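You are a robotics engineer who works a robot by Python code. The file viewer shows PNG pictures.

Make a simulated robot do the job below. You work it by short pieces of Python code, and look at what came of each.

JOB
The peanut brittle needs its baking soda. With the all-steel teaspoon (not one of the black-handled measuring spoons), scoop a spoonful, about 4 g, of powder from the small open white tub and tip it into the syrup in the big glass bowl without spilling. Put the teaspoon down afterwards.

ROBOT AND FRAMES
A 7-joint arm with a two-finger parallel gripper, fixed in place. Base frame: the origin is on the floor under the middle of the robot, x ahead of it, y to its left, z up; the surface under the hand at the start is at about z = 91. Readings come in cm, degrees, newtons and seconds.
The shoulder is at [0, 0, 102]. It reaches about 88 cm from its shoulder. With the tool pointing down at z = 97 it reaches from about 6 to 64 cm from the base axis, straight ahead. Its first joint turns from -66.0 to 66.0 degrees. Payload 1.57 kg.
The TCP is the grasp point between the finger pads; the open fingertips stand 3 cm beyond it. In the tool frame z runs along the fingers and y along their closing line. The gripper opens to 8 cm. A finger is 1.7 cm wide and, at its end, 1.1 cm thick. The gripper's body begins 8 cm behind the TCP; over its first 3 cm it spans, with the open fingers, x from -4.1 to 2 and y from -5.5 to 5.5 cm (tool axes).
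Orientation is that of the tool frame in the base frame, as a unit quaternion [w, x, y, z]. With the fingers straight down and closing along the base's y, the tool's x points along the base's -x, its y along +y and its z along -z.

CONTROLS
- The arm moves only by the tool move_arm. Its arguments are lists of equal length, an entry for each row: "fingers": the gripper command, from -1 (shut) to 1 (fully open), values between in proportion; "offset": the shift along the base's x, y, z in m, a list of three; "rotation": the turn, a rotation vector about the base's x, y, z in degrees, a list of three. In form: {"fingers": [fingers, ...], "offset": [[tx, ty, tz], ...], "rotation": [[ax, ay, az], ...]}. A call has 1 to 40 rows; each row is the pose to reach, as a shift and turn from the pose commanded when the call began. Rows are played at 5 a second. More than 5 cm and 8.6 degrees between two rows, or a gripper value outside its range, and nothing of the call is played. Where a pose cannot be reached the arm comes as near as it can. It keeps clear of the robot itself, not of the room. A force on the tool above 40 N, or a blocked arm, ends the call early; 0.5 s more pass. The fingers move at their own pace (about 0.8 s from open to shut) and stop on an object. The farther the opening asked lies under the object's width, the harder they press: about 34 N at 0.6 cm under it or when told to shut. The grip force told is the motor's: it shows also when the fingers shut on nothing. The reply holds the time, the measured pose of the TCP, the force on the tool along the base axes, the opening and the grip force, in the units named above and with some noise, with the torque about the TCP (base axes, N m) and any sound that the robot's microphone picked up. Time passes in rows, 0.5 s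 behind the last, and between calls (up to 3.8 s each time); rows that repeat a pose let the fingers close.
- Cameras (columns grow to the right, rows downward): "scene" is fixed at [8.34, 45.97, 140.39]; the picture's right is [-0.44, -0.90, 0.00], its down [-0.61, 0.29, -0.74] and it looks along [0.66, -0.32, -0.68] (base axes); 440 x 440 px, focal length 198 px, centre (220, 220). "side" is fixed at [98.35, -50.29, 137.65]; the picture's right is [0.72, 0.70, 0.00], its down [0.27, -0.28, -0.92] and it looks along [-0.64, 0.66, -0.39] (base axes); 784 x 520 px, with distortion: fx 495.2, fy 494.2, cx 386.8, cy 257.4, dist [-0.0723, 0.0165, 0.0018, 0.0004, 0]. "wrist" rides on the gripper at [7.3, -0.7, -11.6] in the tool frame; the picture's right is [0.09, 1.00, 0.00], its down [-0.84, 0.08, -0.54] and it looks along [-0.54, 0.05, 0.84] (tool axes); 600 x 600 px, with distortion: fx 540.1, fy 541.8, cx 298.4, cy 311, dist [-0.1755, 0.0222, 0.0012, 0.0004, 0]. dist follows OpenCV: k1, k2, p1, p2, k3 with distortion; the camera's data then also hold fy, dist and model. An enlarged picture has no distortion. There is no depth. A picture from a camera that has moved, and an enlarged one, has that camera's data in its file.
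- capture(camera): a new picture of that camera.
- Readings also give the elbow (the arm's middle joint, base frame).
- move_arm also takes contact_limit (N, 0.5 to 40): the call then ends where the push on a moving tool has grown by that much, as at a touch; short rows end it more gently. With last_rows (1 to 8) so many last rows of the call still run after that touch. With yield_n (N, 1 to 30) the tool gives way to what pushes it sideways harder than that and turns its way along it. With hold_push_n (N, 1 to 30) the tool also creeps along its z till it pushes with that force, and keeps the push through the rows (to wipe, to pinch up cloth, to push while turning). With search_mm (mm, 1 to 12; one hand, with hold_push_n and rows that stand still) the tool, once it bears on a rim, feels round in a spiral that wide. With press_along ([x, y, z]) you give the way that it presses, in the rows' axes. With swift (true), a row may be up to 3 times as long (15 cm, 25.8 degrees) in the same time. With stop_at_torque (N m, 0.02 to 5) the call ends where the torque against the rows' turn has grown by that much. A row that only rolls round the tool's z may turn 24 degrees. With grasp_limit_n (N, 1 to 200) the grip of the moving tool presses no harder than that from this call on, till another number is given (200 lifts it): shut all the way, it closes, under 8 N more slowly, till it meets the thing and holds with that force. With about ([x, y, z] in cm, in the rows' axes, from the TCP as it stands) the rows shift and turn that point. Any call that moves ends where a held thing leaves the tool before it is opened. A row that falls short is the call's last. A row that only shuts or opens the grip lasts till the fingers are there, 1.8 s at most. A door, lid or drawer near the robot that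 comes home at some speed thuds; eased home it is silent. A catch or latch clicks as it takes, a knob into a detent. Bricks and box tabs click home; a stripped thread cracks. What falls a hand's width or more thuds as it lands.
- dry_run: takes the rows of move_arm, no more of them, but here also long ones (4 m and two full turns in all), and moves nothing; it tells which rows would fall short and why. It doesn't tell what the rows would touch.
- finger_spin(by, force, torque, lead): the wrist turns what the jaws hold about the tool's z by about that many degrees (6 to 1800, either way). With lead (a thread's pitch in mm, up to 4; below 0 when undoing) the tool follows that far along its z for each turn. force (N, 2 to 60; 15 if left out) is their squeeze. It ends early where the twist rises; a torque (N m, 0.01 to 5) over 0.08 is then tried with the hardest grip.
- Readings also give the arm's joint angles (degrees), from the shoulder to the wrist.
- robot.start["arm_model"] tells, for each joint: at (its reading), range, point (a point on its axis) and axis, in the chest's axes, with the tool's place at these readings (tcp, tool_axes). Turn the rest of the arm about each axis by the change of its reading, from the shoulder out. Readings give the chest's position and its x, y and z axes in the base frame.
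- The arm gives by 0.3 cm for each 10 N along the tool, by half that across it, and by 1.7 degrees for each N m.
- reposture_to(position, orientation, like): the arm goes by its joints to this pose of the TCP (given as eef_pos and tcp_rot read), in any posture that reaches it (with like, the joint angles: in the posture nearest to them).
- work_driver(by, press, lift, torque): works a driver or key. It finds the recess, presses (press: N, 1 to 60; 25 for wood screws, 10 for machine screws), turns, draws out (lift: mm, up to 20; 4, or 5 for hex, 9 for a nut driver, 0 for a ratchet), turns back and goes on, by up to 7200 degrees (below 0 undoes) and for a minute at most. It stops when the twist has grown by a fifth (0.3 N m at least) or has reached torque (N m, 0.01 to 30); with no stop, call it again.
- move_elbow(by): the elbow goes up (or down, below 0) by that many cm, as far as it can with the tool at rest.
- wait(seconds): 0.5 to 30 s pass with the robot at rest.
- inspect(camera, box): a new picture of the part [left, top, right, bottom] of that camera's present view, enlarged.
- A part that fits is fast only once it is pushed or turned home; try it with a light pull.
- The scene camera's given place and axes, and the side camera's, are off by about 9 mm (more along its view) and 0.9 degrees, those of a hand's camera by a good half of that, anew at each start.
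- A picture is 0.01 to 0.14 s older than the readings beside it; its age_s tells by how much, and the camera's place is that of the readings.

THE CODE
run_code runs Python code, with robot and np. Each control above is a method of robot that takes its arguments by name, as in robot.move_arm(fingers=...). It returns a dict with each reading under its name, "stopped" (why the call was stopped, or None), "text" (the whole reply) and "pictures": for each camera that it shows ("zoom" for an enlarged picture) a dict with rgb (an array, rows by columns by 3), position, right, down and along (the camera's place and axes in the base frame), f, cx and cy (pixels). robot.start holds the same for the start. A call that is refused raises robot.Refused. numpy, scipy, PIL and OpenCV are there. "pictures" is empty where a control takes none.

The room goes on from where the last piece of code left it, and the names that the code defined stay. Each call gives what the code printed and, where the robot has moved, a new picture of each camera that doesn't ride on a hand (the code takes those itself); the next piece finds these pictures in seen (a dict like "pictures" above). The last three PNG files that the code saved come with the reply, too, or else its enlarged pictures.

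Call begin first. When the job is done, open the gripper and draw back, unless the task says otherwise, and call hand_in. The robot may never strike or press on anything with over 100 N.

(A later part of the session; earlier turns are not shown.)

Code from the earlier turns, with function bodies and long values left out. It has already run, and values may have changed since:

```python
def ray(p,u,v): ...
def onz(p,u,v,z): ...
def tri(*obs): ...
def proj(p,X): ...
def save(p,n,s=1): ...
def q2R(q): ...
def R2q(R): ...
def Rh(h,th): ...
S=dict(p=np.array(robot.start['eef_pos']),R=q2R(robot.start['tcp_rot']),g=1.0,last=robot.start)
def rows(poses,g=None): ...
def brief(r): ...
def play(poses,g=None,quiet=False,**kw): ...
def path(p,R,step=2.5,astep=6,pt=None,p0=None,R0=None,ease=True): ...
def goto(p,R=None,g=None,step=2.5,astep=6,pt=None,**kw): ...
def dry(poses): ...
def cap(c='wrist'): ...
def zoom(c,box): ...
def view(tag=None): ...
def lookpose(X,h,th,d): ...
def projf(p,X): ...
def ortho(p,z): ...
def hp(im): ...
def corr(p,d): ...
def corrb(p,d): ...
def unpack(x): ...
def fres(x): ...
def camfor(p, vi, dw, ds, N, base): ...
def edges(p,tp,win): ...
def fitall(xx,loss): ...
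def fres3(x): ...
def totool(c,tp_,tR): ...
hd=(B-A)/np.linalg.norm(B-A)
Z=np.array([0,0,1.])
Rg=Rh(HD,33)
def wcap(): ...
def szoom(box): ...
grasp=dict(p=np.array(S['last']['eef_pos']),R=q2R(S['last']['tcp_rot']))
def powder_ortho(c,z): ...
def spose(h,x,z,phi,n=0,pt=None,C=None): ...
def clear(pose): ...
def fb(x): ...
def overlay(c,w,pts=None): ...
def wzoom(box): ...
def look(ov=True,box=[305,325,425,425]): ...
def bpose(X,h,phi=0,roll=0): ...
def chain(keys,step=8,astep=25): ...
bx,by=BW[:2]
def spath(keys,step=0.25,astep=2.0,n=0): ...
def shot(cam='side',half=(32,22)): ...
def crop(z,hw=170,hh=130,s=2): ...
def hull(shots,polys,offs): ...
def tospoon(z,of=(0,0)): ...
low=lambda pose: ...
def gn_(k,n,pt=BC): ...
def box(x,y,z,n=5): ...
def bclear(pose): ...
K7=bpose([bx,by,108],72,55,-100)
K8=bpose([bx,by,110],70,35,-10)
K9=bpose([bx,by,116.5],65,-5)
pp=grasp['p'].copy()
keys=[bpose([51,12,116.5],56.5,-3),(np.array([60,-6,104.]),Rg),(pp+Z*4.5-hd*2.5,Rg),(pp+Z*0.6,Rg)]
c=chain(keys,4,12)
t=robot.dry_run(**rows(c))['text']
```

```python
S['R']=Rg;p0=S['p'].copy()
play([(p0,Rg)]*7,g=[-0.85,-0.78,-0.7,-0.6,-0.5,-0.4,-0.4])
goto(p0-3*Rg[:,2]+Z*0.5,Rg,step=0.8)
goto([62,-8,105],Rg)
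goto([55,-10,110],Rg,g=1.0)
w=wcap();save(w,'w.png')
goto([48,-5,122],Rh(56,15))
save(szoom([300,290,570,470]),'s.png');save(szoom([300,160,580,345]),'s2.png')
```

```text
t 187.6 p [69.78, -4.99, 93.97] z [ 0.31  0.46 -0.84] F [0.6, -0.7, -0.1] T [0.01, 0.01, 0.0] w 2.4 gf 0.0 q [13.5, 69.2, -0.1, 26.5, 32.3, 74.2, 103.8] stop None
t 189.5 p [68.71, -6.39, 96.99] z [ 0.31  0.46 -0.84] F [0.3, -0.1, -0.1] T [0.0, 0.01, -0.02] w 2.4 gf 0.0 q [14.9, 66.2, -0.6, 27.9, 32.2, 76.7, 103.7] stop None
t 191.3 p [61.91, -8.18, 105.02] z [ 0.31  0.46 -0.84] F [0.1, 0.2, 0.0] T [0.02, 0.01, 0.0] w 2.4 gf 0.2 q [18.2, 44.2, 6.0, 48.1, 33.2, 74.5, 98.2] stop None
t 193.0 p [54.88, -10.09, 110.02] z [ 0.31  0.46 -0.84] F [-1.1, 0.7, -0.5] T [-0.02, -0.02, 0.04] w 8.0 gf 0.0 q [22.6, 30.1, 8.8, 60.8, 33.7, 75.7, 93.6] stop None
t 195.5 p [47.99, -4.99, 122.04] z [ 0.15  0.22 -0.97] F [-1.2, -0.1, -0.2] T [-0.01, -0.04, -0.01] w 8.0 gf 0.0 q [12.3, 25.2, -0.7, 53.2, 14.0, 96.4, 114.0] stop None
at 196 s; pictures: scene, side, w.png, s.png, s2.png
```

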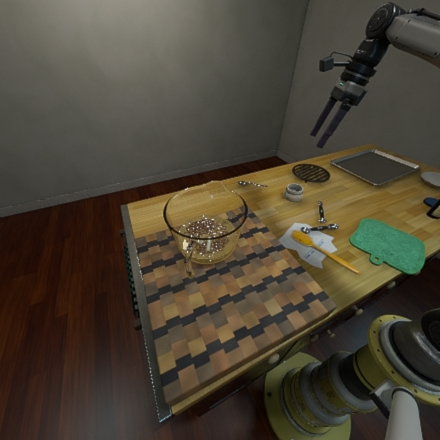

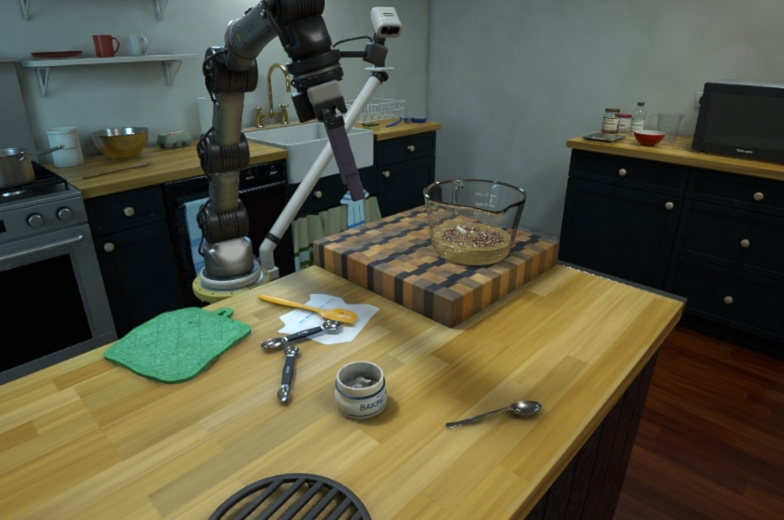

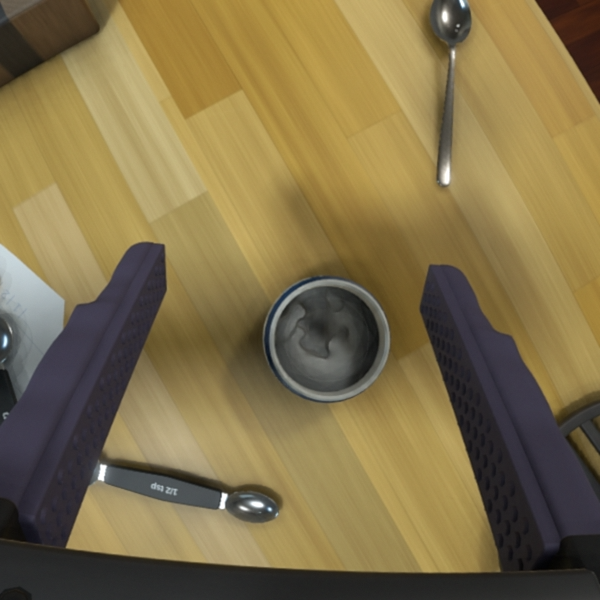

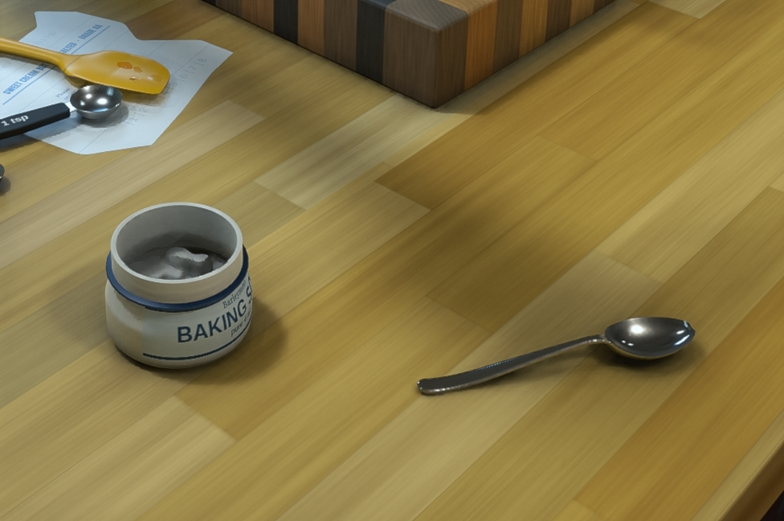

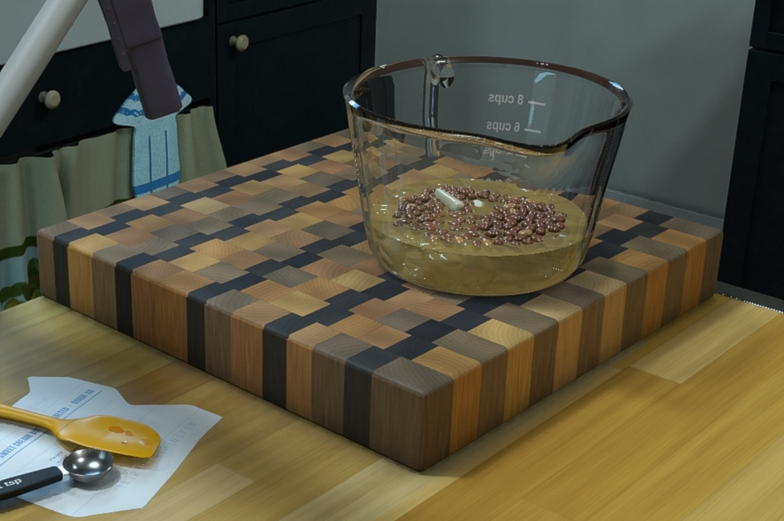

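Request:
hand_in()

```text
Handed in.
```

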